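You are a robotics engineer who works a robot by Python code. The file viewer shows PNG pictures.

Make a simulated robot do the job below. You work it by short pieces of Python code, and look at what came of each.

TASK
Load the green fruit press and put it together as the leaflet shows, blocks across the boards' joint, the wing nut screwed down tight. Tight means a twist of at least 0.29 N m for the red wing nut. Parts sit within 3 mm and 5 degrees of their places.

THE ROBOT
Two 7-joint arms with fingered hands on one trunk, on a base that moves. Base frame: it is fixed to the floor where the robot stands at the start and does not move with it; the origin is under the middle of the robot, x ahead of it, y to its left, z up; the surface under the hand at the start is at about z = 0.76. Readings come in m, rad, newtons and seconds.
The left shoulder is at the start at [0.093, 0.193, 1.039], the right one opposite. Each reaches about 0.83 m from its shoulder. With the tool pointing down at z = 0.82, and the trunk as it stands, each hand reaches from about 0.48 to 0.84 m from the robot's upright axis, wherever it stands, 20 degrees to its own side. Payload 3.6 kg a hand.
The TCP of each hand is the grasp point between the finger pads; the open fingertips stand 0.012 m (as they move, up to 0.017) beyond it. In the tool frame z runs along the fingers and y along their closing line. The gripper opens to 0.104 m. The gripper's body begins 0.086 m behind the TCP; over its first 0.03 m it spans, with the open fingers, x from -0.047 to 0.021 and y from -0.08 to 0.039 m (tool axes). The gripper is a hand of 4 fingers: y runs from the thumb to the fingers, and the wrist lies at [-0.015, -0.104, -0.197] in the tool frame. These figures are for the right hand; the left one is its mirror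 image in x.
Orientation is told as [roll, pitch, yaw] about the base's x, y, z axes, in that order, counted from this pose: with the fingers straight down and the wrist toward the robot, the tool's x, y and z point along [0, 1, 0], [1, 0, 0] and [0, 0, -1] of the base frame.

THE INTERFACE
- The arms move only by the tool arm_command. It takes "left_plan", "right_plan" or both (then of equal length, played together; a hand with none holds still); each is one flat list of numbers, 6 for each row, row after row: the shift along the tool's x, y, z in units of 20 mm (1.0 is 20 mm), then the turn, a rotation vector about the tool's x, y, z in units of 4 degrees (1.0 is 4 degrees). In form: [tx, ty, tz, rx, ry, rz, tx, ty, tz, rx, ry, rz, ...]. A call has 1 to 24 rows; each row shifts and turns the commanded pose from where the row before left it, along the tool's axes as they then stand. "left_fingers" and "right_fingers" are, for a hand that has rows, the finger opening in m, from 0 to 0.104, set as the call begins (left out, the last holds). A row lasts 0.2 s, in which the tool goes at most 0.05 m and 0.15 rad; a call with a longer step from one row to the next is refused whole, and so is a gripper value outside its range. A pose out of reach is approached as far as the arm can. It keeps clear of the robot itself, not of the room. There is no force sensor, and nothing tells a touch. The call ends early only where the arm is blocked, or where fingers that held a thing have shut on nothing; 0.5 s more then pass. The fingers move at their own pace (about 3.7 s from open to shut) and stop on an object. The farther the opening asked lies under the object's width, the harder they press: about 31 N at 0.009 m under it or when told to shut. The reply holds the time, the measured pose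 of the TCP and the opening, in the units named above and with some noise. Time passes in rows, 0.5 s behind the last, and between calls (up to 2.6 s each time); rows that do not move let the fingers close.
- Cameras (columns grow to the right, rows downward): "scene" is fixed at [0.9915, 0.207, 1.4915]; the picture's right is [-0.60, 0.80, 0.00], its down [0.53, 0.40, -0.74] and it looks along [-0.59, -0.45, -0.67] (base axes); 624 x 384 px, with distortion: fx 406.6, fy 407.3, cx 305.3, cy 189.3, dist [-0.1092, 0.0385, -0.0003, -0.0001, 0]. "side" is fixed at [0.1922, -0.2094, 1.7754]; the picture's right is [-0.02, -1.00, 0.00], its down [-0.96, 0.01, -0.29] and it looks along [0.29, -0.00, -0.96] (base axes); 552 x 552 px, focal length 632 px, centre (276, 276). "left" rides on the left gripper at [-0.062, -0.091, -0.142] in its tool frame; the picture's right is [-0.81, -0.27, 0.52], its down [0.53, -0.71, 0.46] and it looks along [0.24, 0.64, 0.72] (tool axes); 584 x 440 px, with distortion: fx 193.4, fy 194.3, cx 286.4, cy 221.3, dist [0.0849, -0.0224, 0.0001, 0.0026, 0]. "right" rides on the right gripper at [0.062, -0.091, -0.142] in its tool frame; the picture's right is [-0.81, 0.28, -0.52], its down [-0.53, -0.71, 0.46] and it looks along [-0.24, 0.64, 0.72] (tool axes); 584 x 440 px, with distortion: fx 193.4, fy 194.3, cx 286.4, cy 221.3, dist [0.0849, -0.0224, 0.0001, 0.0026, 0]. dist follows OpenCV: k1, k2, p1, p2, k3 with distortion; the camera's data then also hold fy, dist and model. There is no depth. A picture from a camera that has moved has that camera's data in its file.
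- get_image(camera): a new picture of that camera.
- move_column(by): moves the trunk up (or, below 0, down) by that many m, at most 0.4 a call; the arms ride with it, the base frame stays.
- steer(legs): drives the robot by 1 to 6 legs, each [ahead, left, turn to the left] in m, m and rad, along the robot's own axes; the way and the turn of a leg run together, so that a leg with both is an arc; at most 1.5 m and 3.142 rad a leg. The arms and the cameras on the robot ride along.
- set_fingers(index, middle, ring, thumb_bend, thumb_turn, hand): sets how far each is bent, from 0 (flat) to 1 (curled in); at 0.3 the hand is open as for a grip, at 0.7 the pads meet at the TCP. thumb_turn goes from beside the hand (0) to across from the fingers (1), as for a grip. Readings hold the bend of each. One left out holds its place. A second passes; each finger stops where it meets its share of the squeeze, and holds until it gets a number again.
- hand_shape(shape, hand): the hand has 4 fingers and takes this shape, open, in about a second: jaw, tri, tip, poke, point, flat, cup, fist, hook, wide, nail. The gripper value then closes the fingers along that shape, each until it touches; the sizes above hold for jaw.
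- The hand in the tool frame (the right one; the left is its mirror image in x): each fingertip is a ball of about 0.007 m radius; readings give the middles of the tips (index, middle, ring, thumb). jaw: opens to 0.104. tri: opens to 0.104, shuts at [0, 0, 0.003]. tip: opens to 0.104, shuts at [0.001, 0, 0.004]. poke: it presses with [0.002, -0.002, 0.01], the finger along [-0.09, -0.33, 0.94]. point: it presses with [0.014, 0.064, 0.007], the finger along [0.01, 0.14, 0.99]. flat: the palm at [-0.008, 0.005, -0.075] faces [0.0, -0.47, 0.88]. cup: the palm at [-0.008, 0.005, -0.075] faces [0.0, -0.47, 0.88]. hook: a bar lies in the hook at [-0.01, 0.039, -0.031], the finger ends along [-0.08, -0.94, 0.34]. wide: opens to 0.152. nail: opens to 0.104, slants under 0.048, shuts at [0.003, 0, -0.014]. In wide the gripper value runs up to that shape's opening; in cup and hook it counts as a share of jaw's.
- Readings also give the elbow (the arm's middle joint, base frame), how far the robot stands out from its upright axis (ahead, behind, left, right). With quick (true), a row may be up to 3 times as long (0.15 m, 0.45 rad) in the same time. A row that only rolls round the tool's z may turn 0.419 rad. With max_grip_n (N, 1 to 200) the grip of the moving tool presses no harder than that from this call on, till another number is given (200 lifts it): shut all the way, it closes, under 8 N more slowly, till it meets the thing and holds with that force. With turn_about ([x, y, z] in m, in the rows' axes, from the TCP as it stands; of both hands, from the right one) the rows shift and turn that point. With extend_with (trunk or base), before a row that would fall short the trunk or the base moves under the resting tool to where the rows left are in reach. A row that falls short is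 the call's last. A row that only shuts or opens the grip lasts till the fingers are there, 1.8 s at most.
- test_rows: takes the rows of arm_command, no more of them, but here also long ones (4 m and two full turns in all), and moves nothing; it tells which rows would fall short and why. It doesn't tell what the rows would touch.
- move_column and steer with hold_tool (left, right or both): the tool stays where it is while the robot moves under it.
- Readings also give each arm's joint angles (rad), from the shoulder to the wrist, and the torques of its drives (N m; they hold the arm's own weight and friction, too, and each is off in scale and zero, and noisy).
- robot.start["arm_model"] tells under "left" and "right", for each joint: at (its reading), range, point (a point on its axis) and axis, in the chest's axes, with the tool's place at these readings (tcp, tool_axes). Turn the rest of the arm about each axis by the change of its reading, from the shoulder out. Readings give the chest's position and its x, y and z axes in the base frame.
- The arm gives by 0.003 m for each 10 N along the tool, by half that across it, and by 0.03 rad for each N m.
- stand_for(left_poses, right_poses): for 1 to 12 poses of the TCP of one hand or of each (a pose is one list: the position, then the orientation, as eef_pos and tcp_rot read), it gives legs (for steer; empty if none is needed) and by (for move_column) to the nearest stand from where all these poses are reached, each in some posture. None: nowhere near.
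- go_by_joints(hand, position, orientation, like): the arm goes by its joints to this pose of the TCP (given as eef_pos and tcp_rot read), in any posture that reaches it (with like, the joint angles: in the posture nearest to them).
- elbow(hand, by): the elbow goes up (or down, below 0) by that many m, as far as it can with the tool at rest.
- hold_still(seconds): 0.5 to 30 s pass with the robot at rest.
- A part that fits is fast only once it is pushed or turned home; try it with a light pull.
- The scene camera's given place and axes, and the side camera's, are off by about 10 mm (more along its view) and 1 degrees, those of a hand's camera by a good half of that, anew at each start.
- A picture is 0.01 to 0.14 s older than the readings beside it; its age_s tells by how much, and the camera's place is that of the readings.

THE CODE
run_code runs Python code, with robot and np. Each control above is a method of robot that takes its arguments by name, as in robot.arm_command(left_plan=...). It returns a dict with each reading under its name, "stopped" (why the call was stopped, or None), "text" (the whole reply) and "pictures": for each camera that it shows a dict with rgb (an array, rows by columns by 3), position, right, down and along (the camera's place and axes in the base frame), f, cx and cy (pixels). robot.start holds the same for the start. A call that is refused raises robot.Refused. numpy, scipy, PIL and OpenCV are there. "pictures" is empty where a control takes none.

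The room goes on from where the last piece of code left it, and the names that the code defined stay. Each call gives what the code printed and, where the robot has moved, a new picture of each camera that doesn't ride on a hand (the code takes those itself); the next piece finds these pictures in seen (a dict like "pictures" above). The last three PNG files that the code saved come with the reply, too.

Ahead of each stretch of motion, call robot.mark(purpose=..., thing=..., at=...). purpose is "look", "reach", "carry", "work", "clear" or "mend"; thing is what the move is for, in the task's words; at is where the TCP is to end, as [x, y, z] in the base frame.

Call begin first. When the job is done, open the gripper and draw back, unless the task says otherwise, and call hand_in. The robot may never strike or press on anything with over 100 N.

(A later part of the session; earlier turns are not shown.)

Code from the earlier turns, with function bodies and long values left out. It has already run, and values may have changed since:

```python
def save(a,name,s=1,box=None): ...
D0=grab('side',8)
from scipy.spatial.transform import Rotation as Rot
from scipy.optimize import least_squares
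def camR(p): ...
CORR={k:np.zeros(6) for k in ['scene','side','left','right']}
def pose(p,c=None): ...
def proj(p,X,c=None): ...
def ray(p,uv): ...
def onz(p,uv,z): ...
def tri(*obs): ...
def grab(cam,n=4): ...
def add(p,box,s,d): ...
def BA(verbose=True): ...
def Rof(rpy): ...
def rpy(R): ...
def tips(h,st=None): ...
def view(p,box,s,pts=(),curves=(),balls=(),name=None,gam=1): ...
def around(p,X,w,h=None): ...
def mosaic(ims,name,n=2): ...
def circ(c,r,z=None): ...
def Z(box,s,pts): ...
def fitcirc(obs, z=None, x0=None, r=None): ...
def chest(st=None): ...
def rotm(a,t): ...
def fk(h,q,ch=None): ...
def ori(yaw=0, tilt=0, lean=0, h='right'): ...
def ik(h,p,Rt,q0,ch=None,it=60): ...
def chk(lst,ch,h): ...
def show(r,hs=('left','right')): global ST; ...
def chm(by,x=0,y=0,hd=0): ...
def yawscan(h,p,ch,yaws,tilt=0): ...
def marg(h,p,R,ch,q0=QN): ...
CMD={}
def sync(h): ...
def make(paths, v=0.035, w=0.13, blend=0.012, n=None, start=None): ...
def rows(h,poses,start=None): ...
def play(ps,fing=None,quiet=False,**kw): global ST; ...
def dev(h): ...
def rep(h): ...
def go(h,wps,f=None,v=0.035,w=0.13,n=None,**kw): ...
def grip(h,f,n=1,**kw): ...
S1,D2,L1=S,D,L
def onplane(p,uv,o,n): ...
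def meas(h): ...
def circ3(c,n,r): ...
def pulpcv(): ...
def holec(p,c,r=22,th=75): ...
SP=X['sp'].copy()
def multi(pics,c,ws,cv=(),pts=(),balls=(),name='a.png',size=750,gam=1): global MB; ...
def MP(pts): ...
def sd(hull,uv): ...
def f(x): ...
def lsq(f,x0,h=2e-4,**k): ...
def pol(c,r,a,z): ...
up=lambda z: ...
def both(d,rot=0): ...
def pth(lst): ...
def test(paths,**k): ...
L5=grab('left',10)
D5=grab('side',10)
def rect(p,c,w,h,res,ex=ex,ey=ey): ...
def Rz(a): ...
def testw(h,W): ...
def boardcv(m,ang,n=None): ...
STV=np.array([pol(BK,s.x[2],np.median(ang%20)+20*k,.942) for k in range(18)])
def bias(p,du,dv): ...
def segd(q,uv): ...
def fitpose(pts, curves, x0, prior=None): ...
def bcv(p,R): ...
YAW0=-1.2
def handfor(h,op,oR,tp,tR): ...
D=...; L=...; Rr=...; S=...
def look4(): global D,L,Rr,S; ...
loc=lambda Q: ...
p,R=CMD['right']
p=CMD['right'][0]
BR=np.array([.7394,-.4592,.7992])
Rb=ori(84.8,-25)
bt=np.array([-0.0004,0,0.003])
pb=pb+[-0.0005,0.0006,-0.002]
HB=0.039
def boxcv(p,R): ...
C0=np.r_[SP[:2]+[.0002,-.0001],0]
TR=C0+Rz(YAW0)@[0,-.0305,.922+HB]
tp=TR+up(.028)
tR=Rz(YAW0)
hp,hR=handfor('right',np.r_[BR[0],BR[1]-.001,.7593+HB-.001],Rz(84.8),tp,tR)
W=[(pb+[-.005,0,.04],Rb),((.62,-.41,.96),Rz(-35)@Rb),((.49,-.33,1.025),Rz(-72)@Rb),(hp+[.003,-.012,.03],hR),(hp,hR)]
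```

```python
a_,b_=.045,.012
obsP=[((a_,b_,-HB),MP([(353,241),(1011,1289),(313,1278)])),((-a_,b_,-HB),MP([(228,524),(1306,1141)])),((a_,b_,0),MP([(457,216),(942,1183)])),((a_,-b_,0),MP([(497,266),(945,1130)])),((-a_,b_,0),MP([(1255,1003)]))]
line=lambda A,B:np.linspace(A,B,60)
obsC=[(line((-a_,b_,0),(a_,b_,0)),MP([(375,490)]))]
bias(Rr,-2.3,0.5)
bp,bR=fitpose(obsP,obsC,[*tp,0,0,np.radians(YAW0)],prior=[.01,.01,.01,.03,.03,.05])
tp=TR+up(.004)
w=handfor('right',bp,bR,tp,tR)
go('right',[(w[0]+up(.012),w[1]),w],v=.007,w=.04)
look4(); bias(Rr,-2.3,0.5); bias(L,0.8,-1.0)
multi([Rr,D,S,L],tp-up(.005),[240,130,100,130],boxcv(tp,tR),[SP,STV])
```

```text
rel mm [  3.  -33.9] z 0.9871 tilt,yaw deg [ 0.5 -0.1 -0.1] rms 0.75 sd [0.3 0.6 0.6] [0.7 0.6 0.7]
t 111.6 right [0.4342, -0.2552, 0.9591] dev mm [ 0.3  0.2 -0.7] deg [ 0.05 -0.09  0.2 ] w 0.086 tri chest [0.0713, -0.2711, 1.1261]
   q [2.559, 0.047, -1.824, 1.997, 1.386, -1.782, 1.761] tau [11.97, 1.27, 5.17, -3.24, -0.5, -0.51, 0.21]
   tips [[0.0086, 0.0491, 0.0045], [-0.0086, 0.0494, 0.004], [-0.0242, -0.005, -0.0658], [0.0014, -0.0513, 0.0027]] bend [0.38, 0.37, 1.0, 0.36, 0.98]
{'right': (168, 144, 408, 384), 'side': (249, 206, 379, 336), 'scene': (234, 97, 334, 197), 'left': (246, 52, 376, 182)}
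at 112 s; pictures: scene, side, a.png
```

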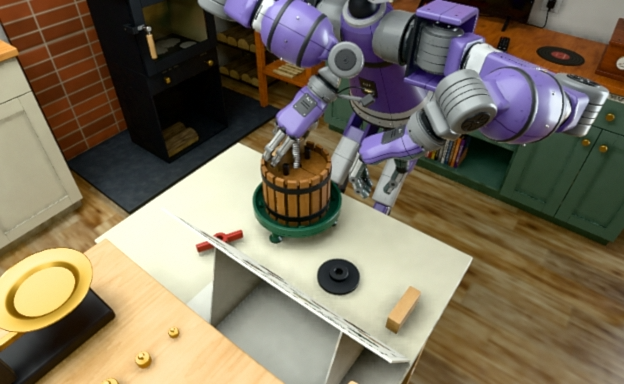

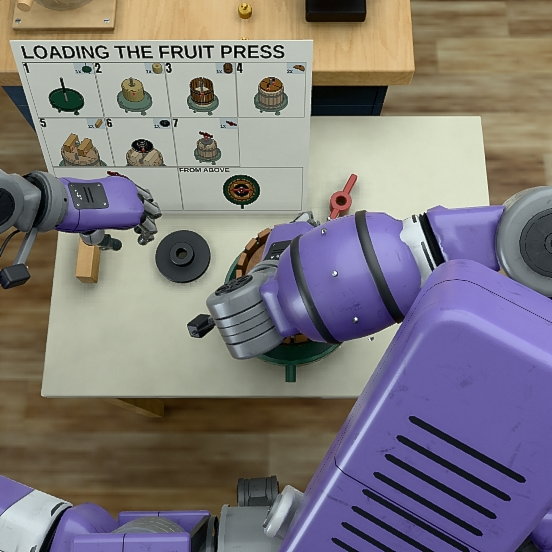

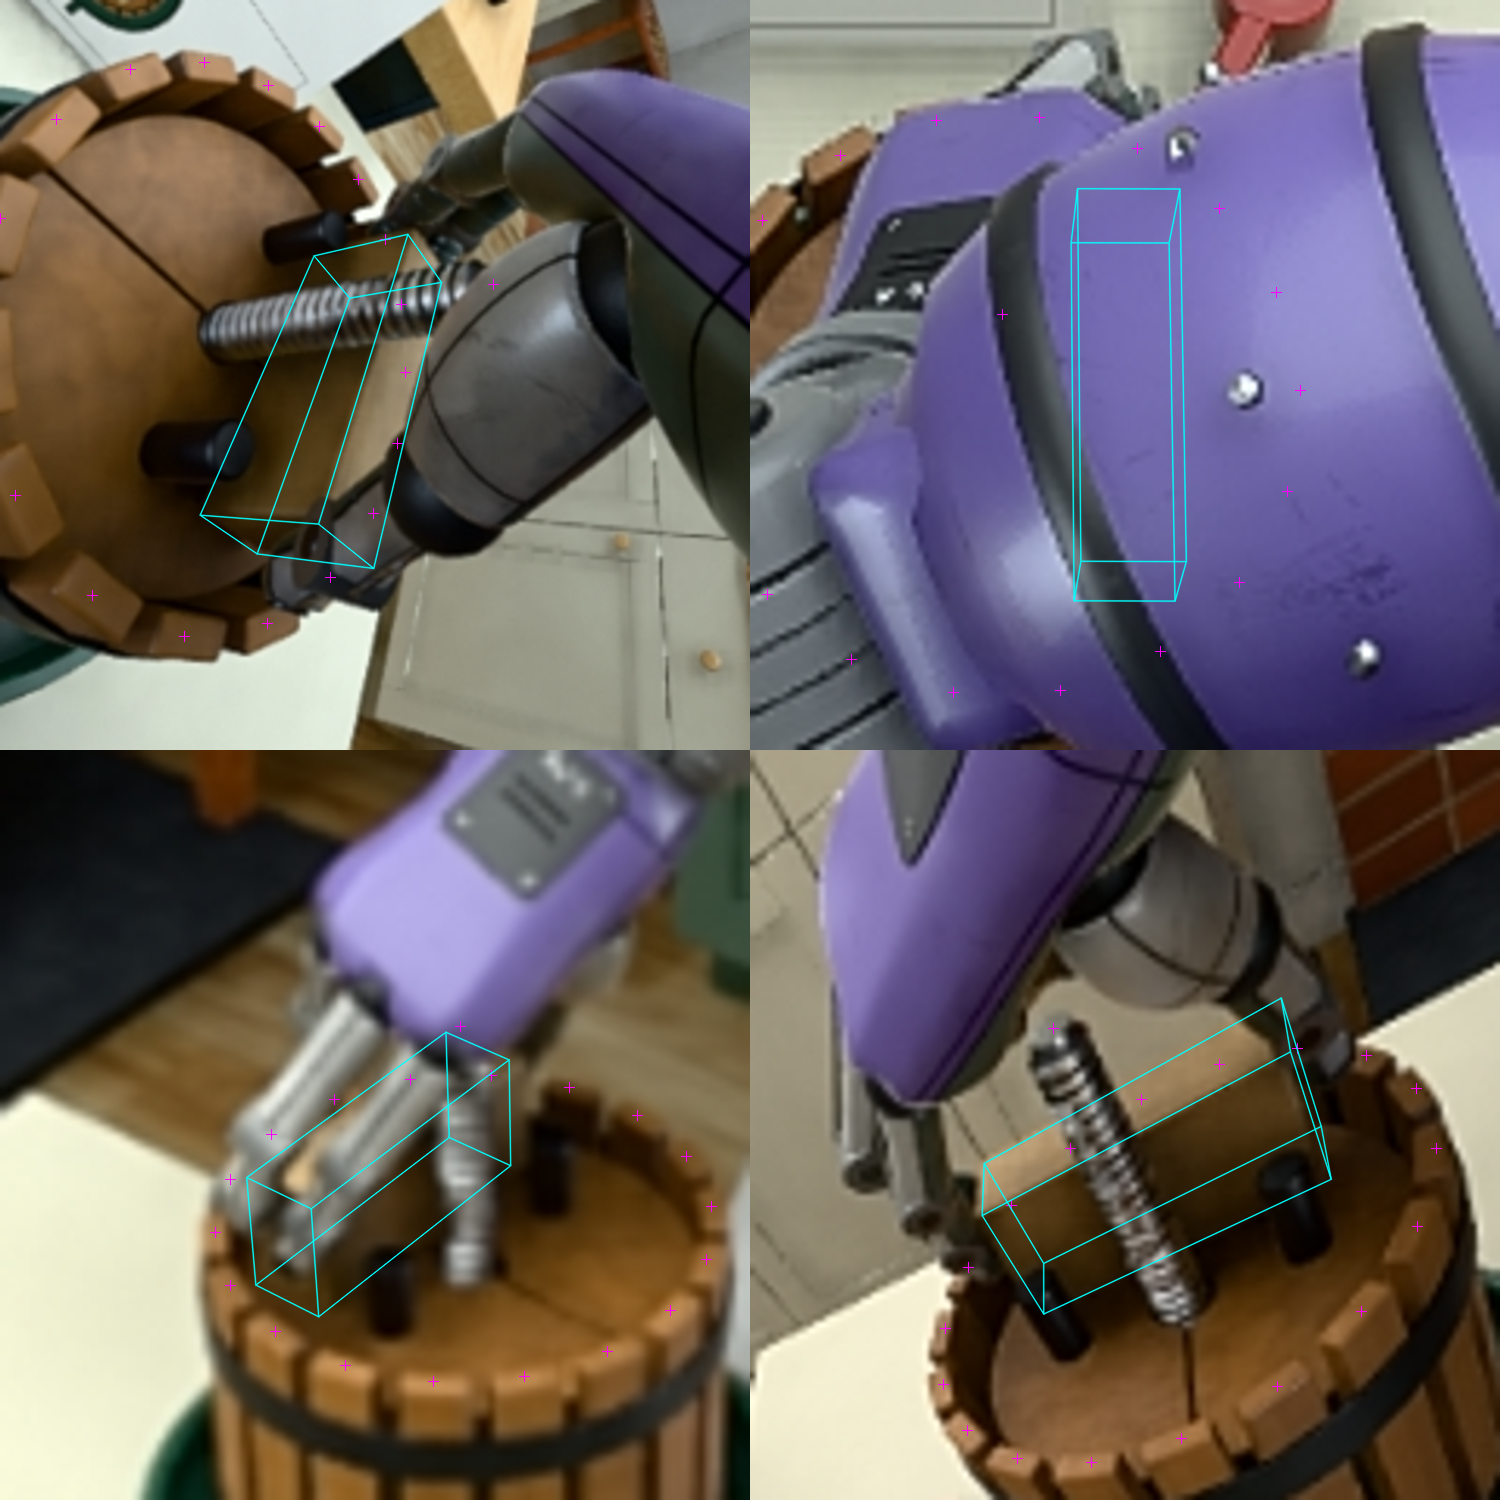

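```python
p,R=CMD['right']
go('right',[(p+[0,0,-.0058],R)],v=.004)
look4(); bias(Rr,-2.3,0.5); bias(L,0.8,-1.0); tp=TR
KN=np.array([onz(D5,(226+518/8,210+722/8),.948),onz(D5,(226+527/8,210+315/8),.948)])
multi([Rr,S,Rr,L],tp-up(.015),[200,80,200,110],boxcv(tp,tR)[:2],[SP,STV,KN],gam=.6)
multi([Rr,S,Rr,L],tp-up(.015),[200,80,200,110],[],[SP,KN],gam=.6,name='b.png')
```

```text
t 112.4 right [0.4348, -0.2567, 0.955] dev mm [ 0.9 -1.3  1. ] deg [ 0.05 -0.21  0.2 ] w 0.0844 tri chest [0.0712, -0.271, 1.1261]
   q [2.548, 0.044, -1.833, 1.997, 1.375, -1.778, 1.768] tau [11.03, 1.16, 4.95, -2.06, -0.19, -0.26, 0.17]
   tips [[0.0086, 0.0491, 0.0045], [-0.0086, 0.0494, 0.004], [-0.0242, -0.005, -0.0658], [0.0002, -0.0526, 0.0032]] bend [0.38, 0.37, 1.0, 0.38, 0.98]
{'right': (181, 166, 381, 366), 'scene': (245, 112, 325, 192), 'left': (260, 69, 370, 179)}
{'right': (181, 166, 381, 366), 'scene': (245, 112, 325, 192), 'left': (260, 69, 370, 179)}
at 112 s; pictures: scene, side, a.png, b.png
```

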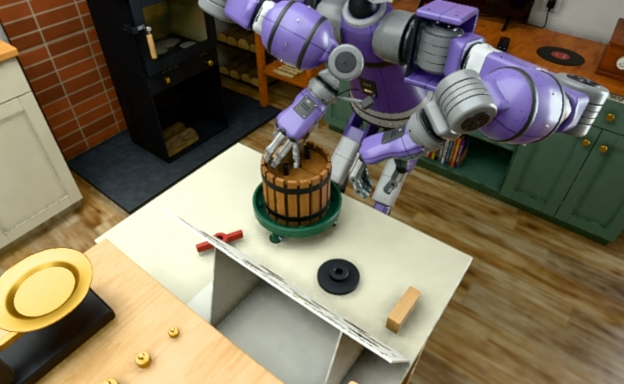

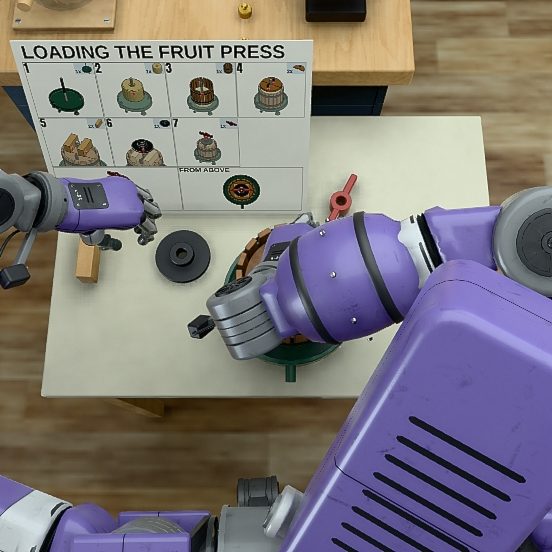

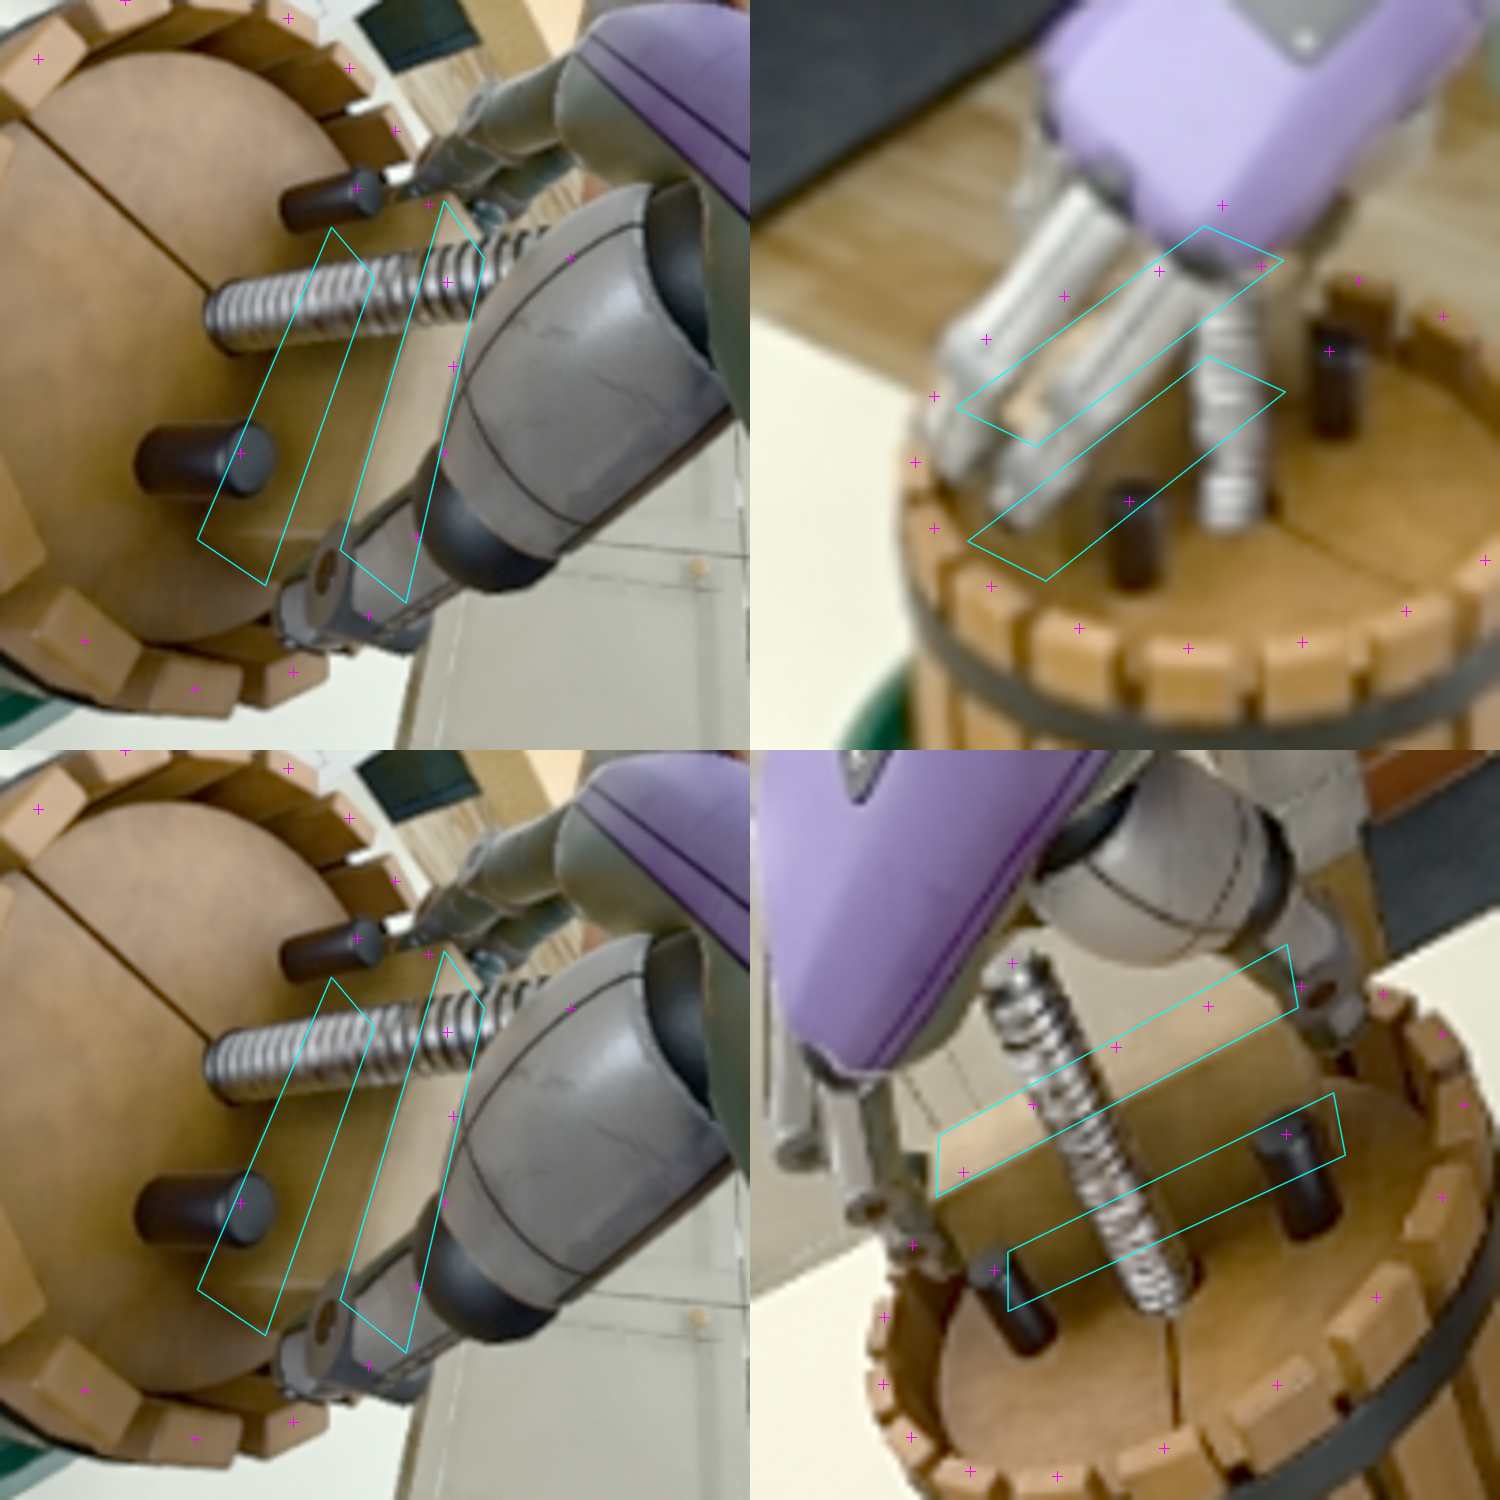

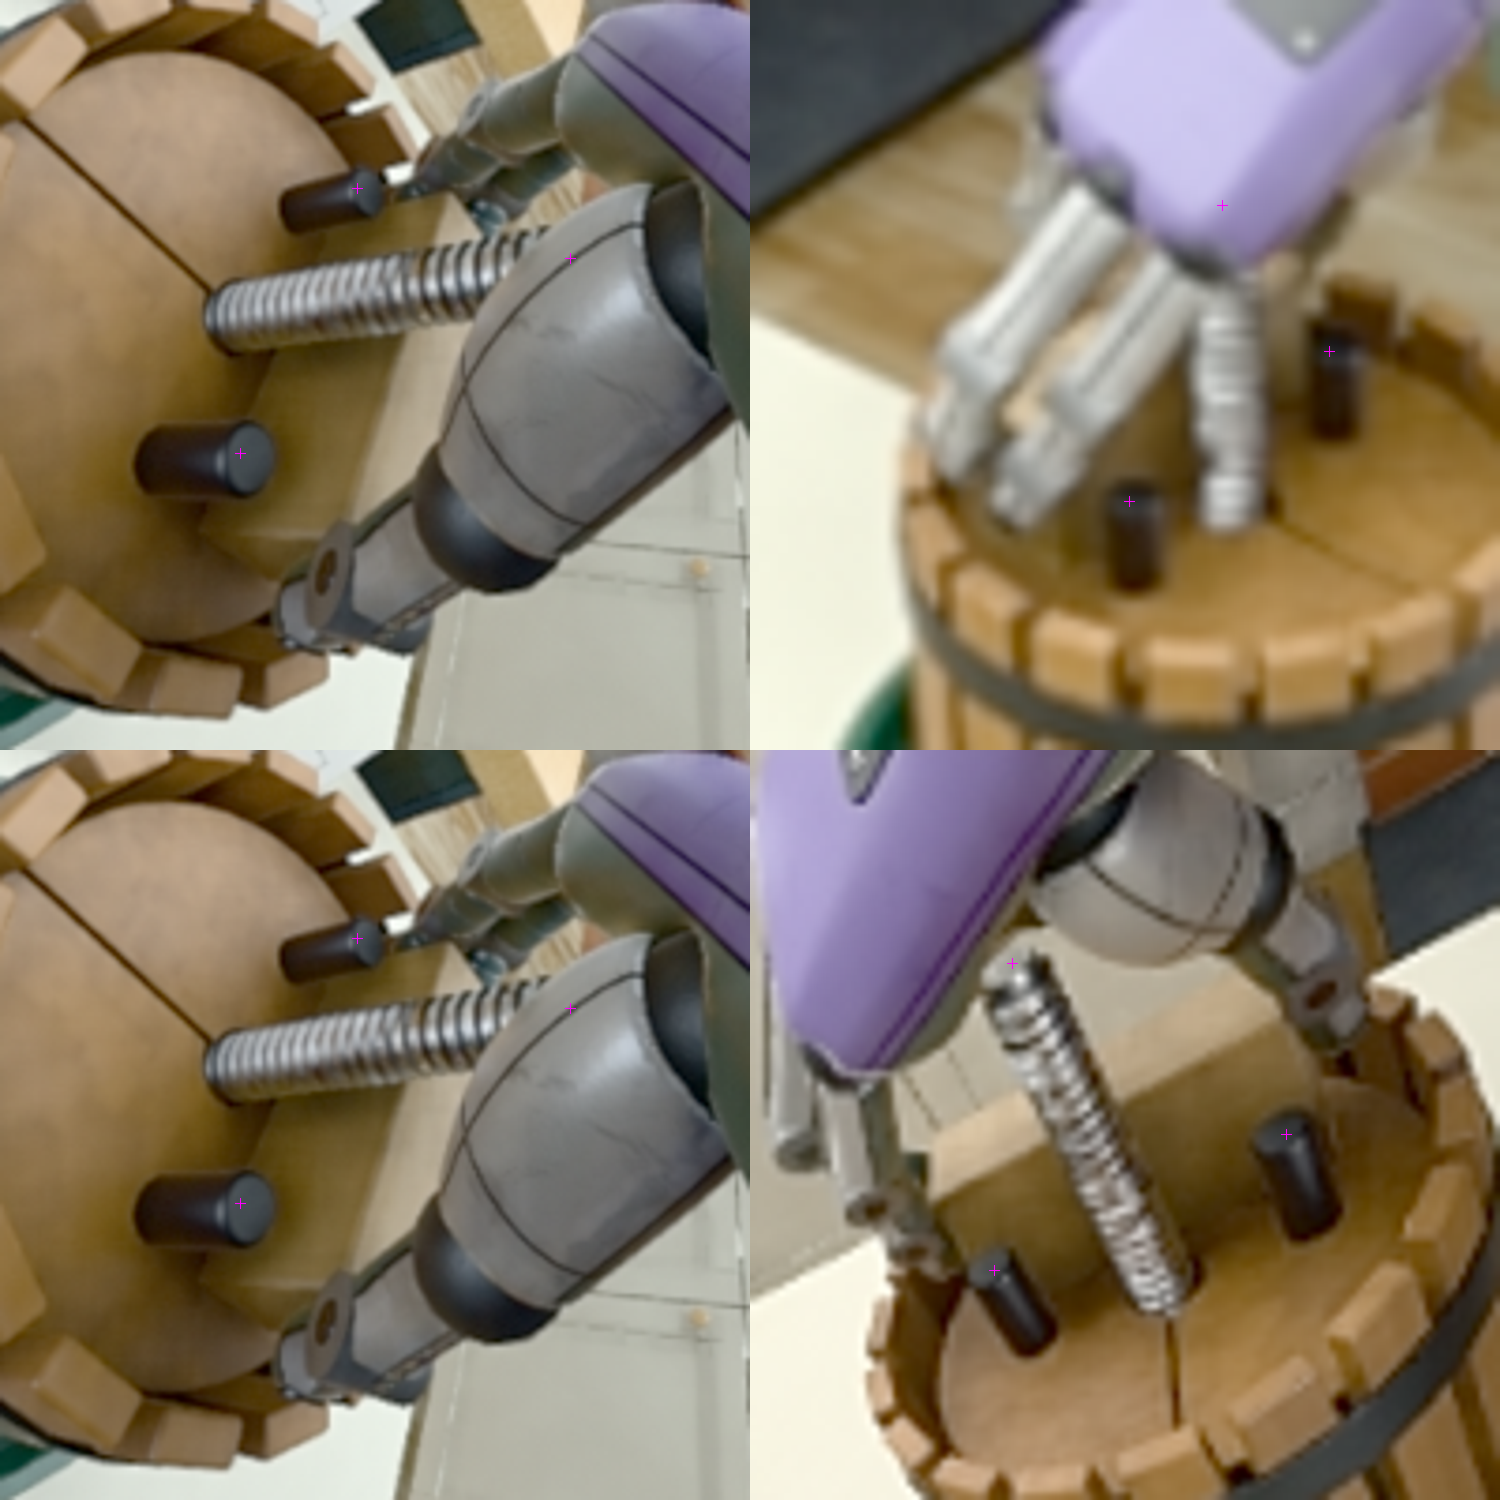

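```python
p,R=CMD['right']
play({'right':[(p+[-.0007,-.0002,.002],R),(p+[-.0021,-.0006,.002],R),(p+[-.0021,-.0006,.0003],R)]})
look4(); bias(Rr,-1.8,1.0); bias(L,0.8,-1.0); tp=TR
multi([Rr,L],tp-up(.015),[200,110],boxcv(tp,tR)[:2],[SP,STV,KN],gam=.6)
```

```text
t 113.3 right [0.4312, -0.2555, 0.9549] dev mm [-0.6  0.5  0.6] deg [ 0.04 -0.32  0.2 ] w 0.0837 tri chest [0.0711, -0.2711, 1.1261]
   q [2.548, 0.044, -1.829, 2.007, 1.379, -1.784, 1.778] tau [11.12, 1.21, 4.8, -2.79, -0.32, -0.3, 0.19]
   tips [[0.0086, 0.0491, 0.0045], [-0.0094, 0.0491, 0.0041], [-0.0242, -0.005, -0.0658], [0.0002, -0.0526, 0.0032]] bend [0.38, 0.37, 1.0, 0.38, 0.98]
{'right': (182, 164, 382, 364), 'left': (260, 69, 370, 179)}
at 113 s; pictures: scene, side, a.png
```

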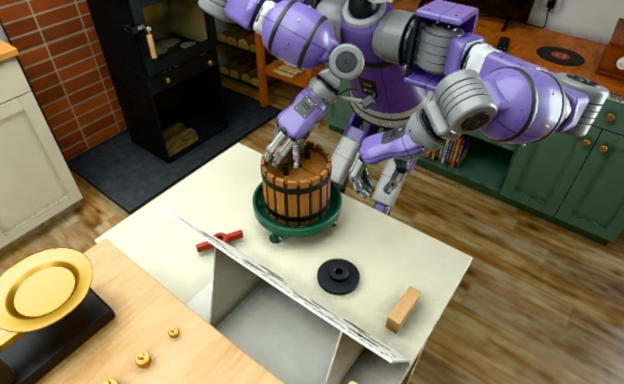

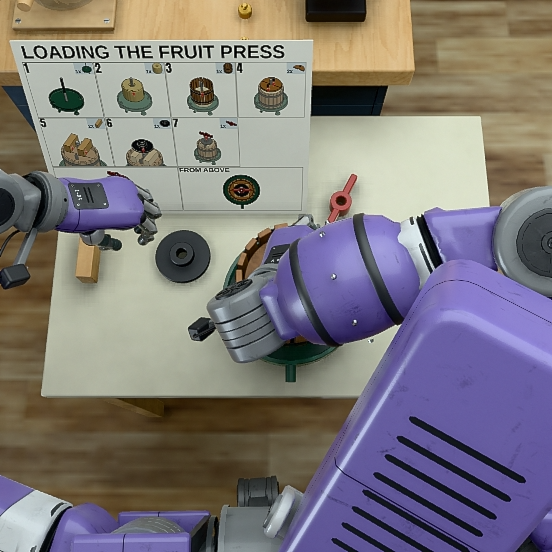

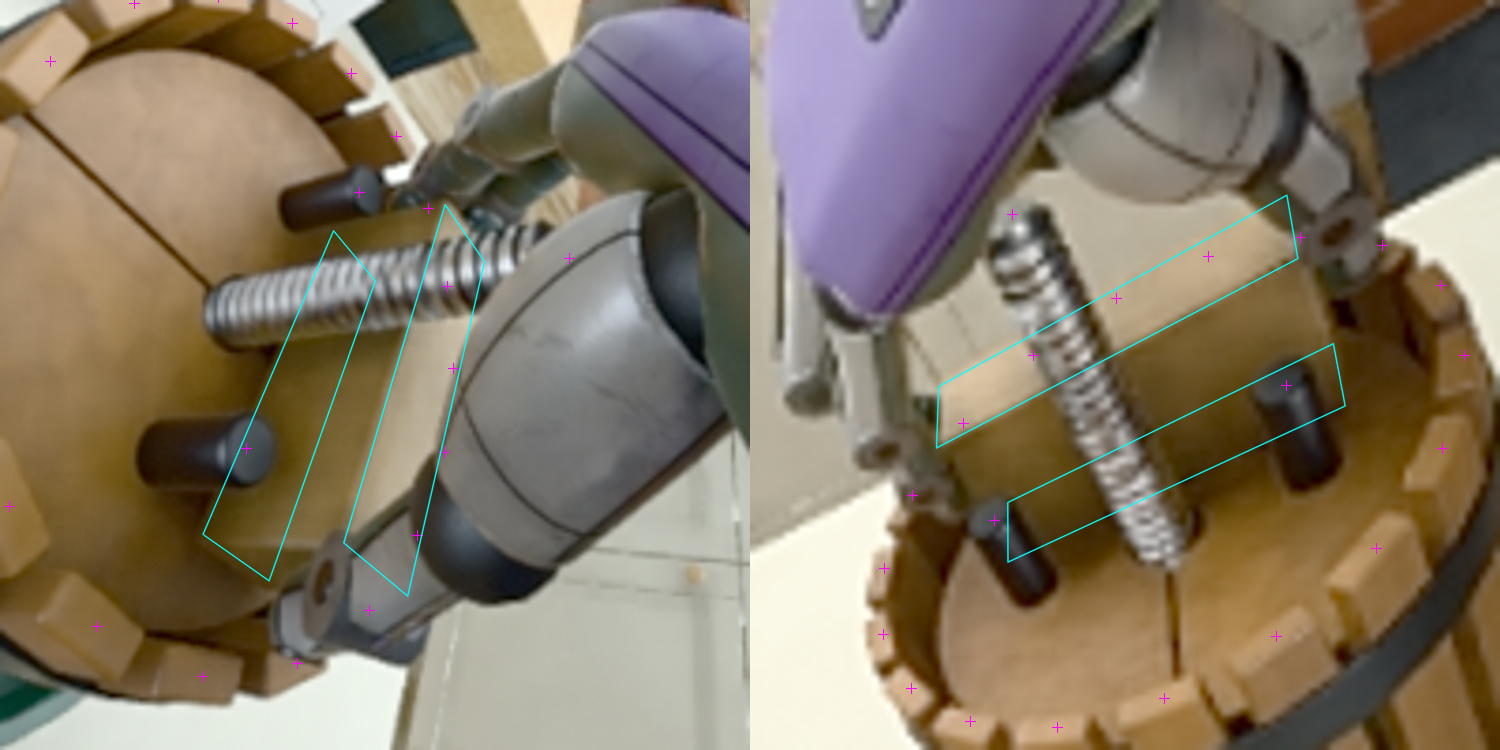

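```python
p,R=CMD['right']
robot.mark(purpose='clear',thing='block',at=[0.49,-0.37,0.985])
grip('right',0.1,quiet=True)
W=[(p+up(.035),R),(p+[.01,-.05,.052],ori(10,-20)),((.49,-.37,.985),ori(75,0))]
if testw('right',W): go('right',W,v=[.015,.03,.035])
look4(); bias(Rr,-2.5,0.5); bias(L,0.8,-1.0)
multi([Rr,D,S,L],TR-up(.015),[200,110,90,110],boxcv(TR,tR)[:2],[SP,STV,KN])
cl=[onz(D0,uv,.7983) for uv in []]
view(L5,(270,350,380,420),10,curves=boxcv(np.array([.528,.1015,.7983]),Rz(-2)),name='b.png');view(D2,(65,215,115,295),12,curves=boxcv(np.array([.528,.1015,.7983]),Rz(-2)),name='c.png');
```

```text
every row is in reach
t 118.4 right [0.4901, -0.3707, 0.9839] dev mm [ 0.1 -0.7 -1.1] deg [ 0.1  -0.09  0.  ] w 0.0957 tri chest [0.0713, -0.2711, 1.1264]
   q [2.318, 0.934, -1.602, 1.908, 1.951, -1.042, -0.387] tau [12.09, -1.9, 7.55, -1.47, 0.46, 0.55, 0.13]
   tips [[0.0083, 0.0566, 0.0029], [-0.0092, 0.0559, 0.0042], [-0.025, -0.0071, -0.0546], [0.0006, -0.0584, 0.002]] bend [0.31, 0.32, 0.95, 0.35, 0.98]
{'right': (136, 76, 336, 276), 'side': (259, 219, 369, 329), 'scene': (240, 107, 330, 197), 'left': (260, 69, 370, 179)}
at 118 s; pictures: scene, side, a.png, b.png, c.png
```

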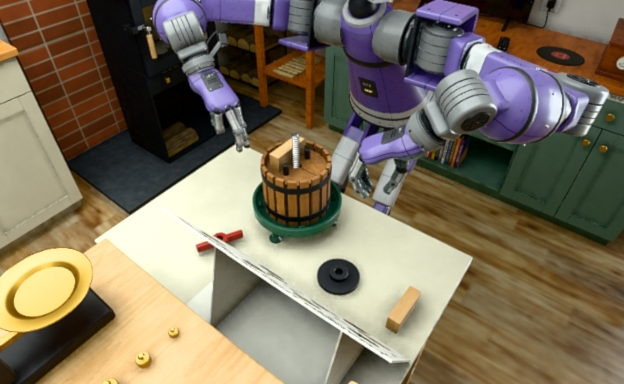

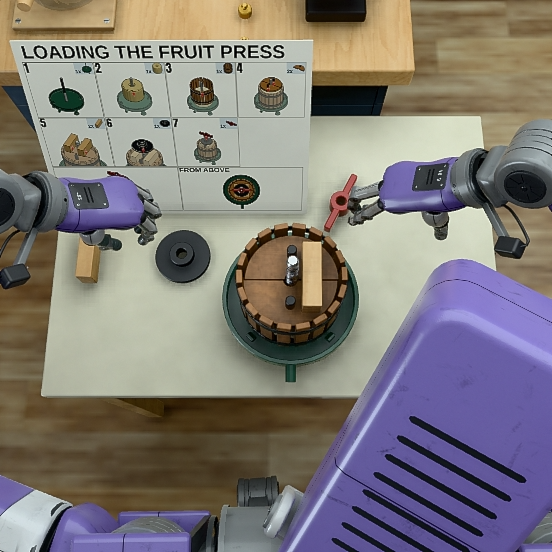

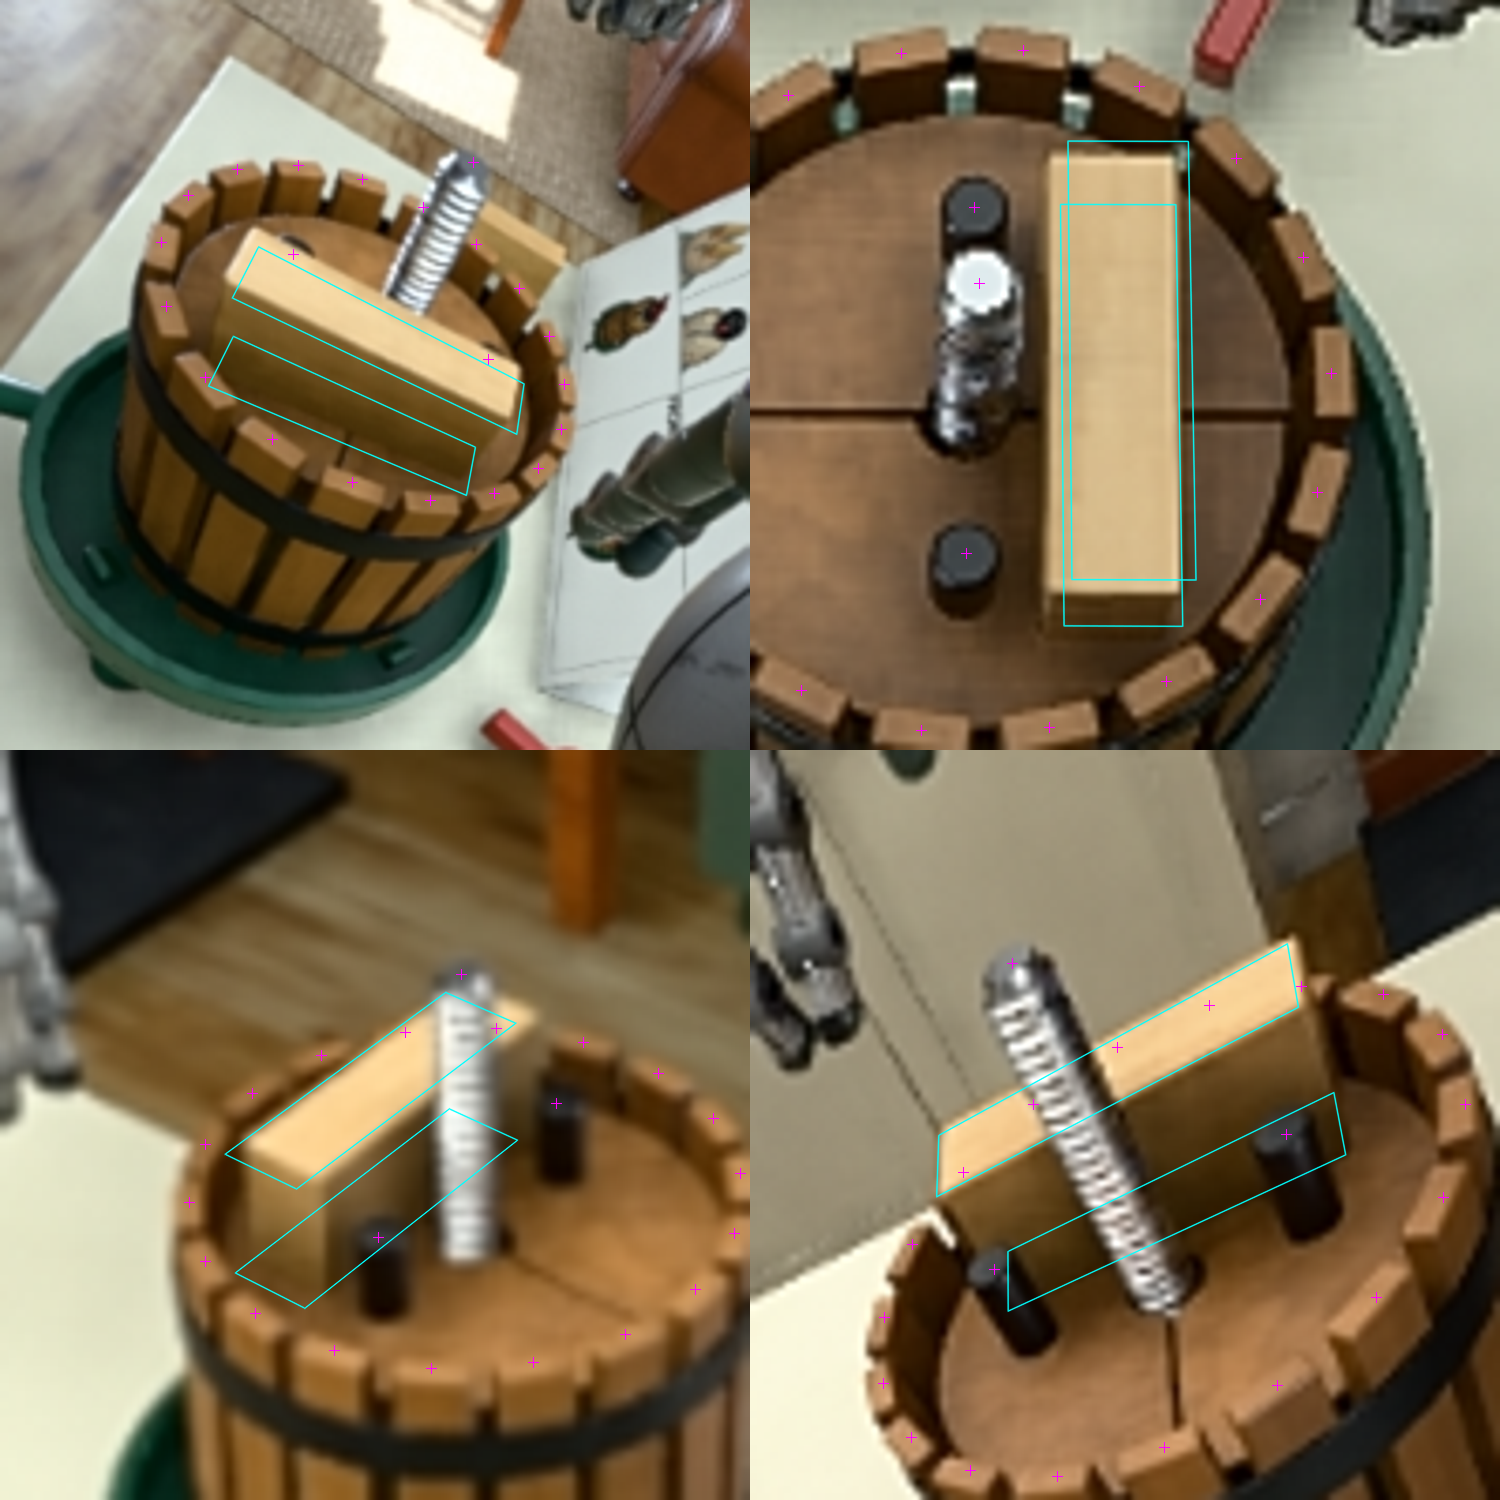

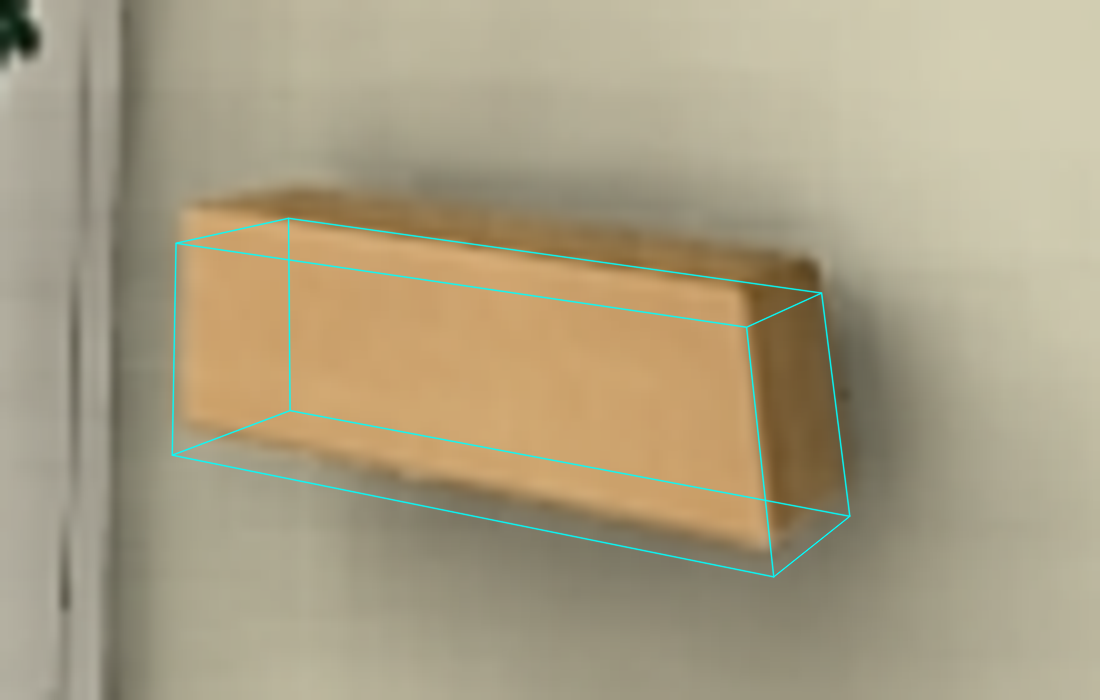

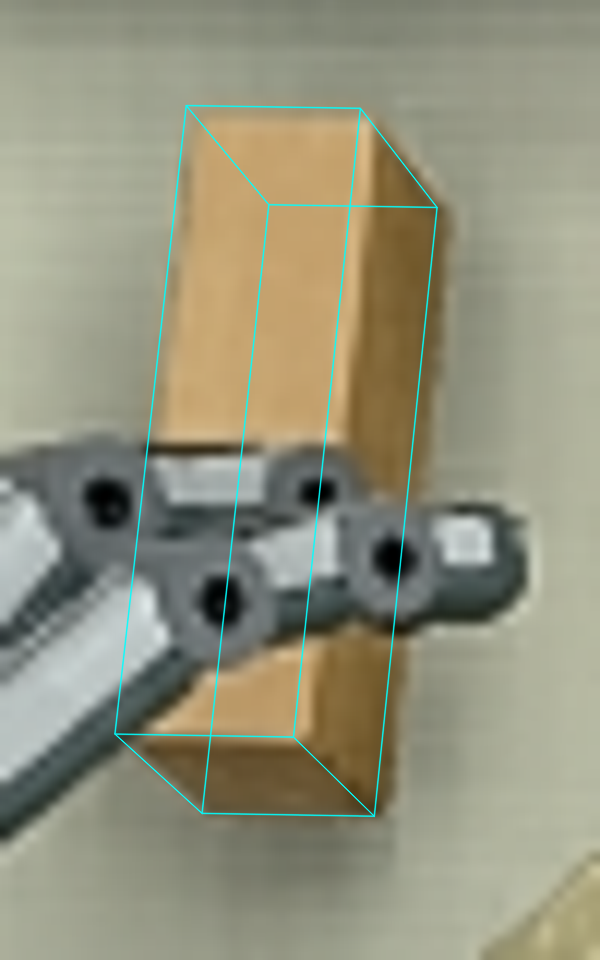

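```python
pts={'sp':[(464,164),(979,283),(464,975),(1014,963)],
 'kf':[(974,207),(383,1235),(991,1266)],'kn':[(966,553),(561,1100),(1283,1131)],
 'pp':[(520,365),(1049,156),(322,1176),(937,1198)],'pm':[(512,419),(1173,155),(248,1142),(939,1130)],
 'mp':[(253,228),(1051,592),(537,1018),(1304,1006)],'mm':[(226,279),(1177,592),(1295,938)],
 's10':[(901,53),(340,1356),(884,1383)],'s-10':[(1023,50),(260,1318)],'s30':[(788,95),(436,1372)],'s-90':[(352,485),(1331,373)],'s-70':[(432,503),(1303,257)],'s-110':[(270,441),(1317,492)],'s-130':[(203,380),(1260,599)],'s-150':[(164,308),(1166,681),(584,1043),(1380,996)],'s-170':[(160,244),(1049,727),(660,1074),(1440,1033)],'s170':[(187,196),(921,730),(716,1120),(1465,1103)]}
OB={k:MP(v) for k,v in pts.items()}
def localBA(OB,pics,fixz=None):
    keys=list(OB); X0=np.array([tri(*OB[k]) for k in keys]); free=[p for p in pics if p['name']!='side']
    def f(x):
        C={p['name']:CORR[p['name']]+x[6*i:6*i+6] for i,p in enumerate(free)}; C['side']=CORR['side']; Xs=dict(zip(keys,x[6*len(free):].reshape(-1,3)))
        r=[(proj(p,Xs[k],C[p['name']])[0]-uv)/0.4 for k in keys for p,uv in OB[k]]
        for i,p in enumerate(free): r.append(x[6*i:6*i+6]/(np.array([.001]*3+[.001]*3) if p['name']=='scene' else np.array([.002]*3+[.006]*3)))
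        for grp in ([k for k in keys if k[0]=='s' and k!='sp'],['pp','pm','mp','mm'],['kf','kn']):
            z=np.array([Xs[k][2] for k in grp]); r.append((z-z.mean())/.0002)
        return np.concatenate(r)
    s=least_squares(f,np.r_[np.zeros(6*len(free)),X0.ravel()],loss='soft_l1'); print('rms',np.sqrt(np.mean(s.fun**2)))
    for i,p in enumerate(free): print(p['name'],s.x[6*i:6*i+6])
    return dict(zip(keys,s.x[6*len(free):].reshape(-1,3))),{p['name']:s.x[6*i:6*i+6] for i,p in enumerate(free)}
Y,dC=localBA(OB,[Rr,D,S,L])
for k in Y: print(k,Y[k],((Y[k]-Y['sp'])*1000).round(1))
print('block',(np.mean([Y[k] for k in ['pp','pm','mp','mm']],0)-Y['sp'])*1000, 'SP',SP)
```

```text
rms 3.36615852922479
right [ 0.0005 -0.0002  0.0009 -0.0004 -0.0025  0.0038]
scene [-0.0006 -0.0002  0.0001  0.0004 -0.0009 -0.0003]
left [0.0001 0.0001 0.0004 0.0011 0.0002 0.0046]
sp [ 0.4352 -0.2309  1.0077] [0. 0. 0.]
kf [ 0.4714 -0.2314  0.949 ] [ 36.1  -0.5 -58.7]
kn [ 0.3995 -0.228   0.949 ] [-35.7   2.9 -58.7]
pp [ 0.4776 -0.2456  0.9632] [ 42.4 -14.7 -44.5]
pm [ 0.4771 -0.2707  0.9632] [ 41.9 -39.9 -44.5]
mp [ 0.3885 -0.2438  0.9631] [-46.8 -12.9 -44.6]
mm [ 0.3877 -0.268   0.9631] [-47.5 -37.2 -44.6]
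s10 [ 0.5073 -0.2174  0.9414] [ 72.   13.5 -66.3]
s-10 [ 0.5079 -0.2423  0.9414] [ 72.6 -11.5 -66.3]
s30 [ 0.4988 -0.1939  0.9414] [ 63.6  36.9 -66.3]
s-90 [ 0.4374 -0.3024  0.9414] [  2.2 -71.6 -66.3]
s-70 [ 0.4624 -0.2979  0.9414] [ 27.2 -67.  -66.3]
s-110 [ 0.4124 -0.2983  0.9415] [-22.8 -67.4 -66.3]
s-130 [ 0.3908 -0.2862  0.9414] [-44.5 -55.4 -66.3]
s-150 [ 0.3745 -0.2667  0.9414] [-60.7 -35.8 -66.3]
s-170 [ 0.3658 -0.2434  0.9414] [-69.5 -12.5 -66.3]
s170 [ 0.3655 -0.2182  0.9415] [-69.8  12.7 -66.3]
block [ -2.5113 -26.1577 -44.5587] SP [ 0.4361 -0.2303  1.0086]
at 118 s; pictures: none, as the robot has not moved
```

```python
for it in range(2):
    for k in OB:
        e=[np.linalg.norm(proj(p,Y[k],CORR[p['name']]+dC.get(p['name'],0))[0]-uv) for p,uv in OB[k]]
        if max(e)>2 and len(e)>2: print('drop',k,np.round(e,1)); OB[k].pop(int(np.argmax(e)))
    Y,dC=localBA(OB,[Rr,D,S,L])
for k in ['sp','kf','kn','s-90']: print(k,Y[k])
bp=np.mean([Y[k] for k in ['pp','pm','mp','mm']],0); print(bp)
CORR['scene']=CORR['scene']+dC['scene']
def refit(p,obs):
    # shift this one picture's camera pose onto known points
    def f(x): return np.r_[np.concatenate([(proj(p,Q,CORR[p['name']]+x)[0]-uv)/.5 for Q,uv in obs]),x/np.array([.002]*3+[.007]*3)]
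    s=least_squares(f,np.zeros(6)); bake(p,s.x); print('refit',p['name'],s.x,np.sqrt(np.mean(s.fun[:-6]**2)).round(2))
def bake(p,x):
    t,R=pose(p,CORR[p['name']]+x); c=CORR[p['name']]; R0_=R@Rot.from_rotvec(c[3:]).as_matrix().T
    p['position']=t-R0_@c[:3]; p['right'],p['down'],p['along']=R0_.T
bake(L,dC['left']); bake(Rr,dC['right']); Lpark={k:v for k,v in L.items() if k!='rgb'}; Rpark={k:v for k,v in Rr.items() if k!='rgb'}
HB=0.040; ZT=bp[2]; KN=np.array([Y['kn'],Y['kf']]); C0=np.array([0.436,-0.2305,0]); STV[:,2]=Y['s-90'][2]
TR=C0+Rz(YAW0)@[0,-.0305,ZT]; TL=C0+Rz(YAW0)@[0,.0305,ZT]; print('need',(TR-bp)*1000)
multi([Rr,D,S,L],TR-up(.015),[200,110,90,110],boxcv(bp,Rz(-1.4))[:2],[Y['sp'],STV,KN])
Rc=ori(-1.4,0); pc_=bp-up(.0085)-Rc@bt+[0,.0008,0]
W=[((.455,-.30,1.0),ori(15,0)),(pc_+[0,-.004,.03],Rc)]
testw('right',W+[(pc_,Rc)])
```

```text
drop s-150 [0.2 0.3 9.8 0.1]
drop s-170 [0.1 0.2 9.1 0.4]
drop s170 [0.2 0.3 8.  0.5]
rms 0.5391265799825974
right [ 0.0005 -0.0004  0.001  -0.0001 -0.0027  0.0031]
scene [-0.0005 -0.0002  0.      0.0001 -0.0004  0.    ]
left [0.0002 0.     0.0005 0.0014 0.0008 0.0027]
rms 0.5391265799825974
right [ 0.0005 -0.0004  0.001  -0.0001 -0.0027  0.0031]
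scene [-0.0005 -0.0002  0.      0.0001 -0.0004  0.    ]
left [0.0002 0.     0.0005 0.0014 0.0008 0.0027]
sp [ 0.4352 -0.2307  1.0079]
kf [ 0.4713 -0.2313  0.9491]
kn [ 0.3994 -0.2279  0.9491]
s-90 [ 0.4373 -0.3024  0.9418]
[ 0.4326 -0.2569  0.9633]
need [ 2.7356 -4.0771  0.    ]
{'right': (137, 75, 337, 275), 'side': (259, 219, 369, 329), 'scene': (240, 107, 330, 197), 'left': (259, 68, 369, 178)}
every row is in reach
at 118 s; pictures: scene, side, a.png
```

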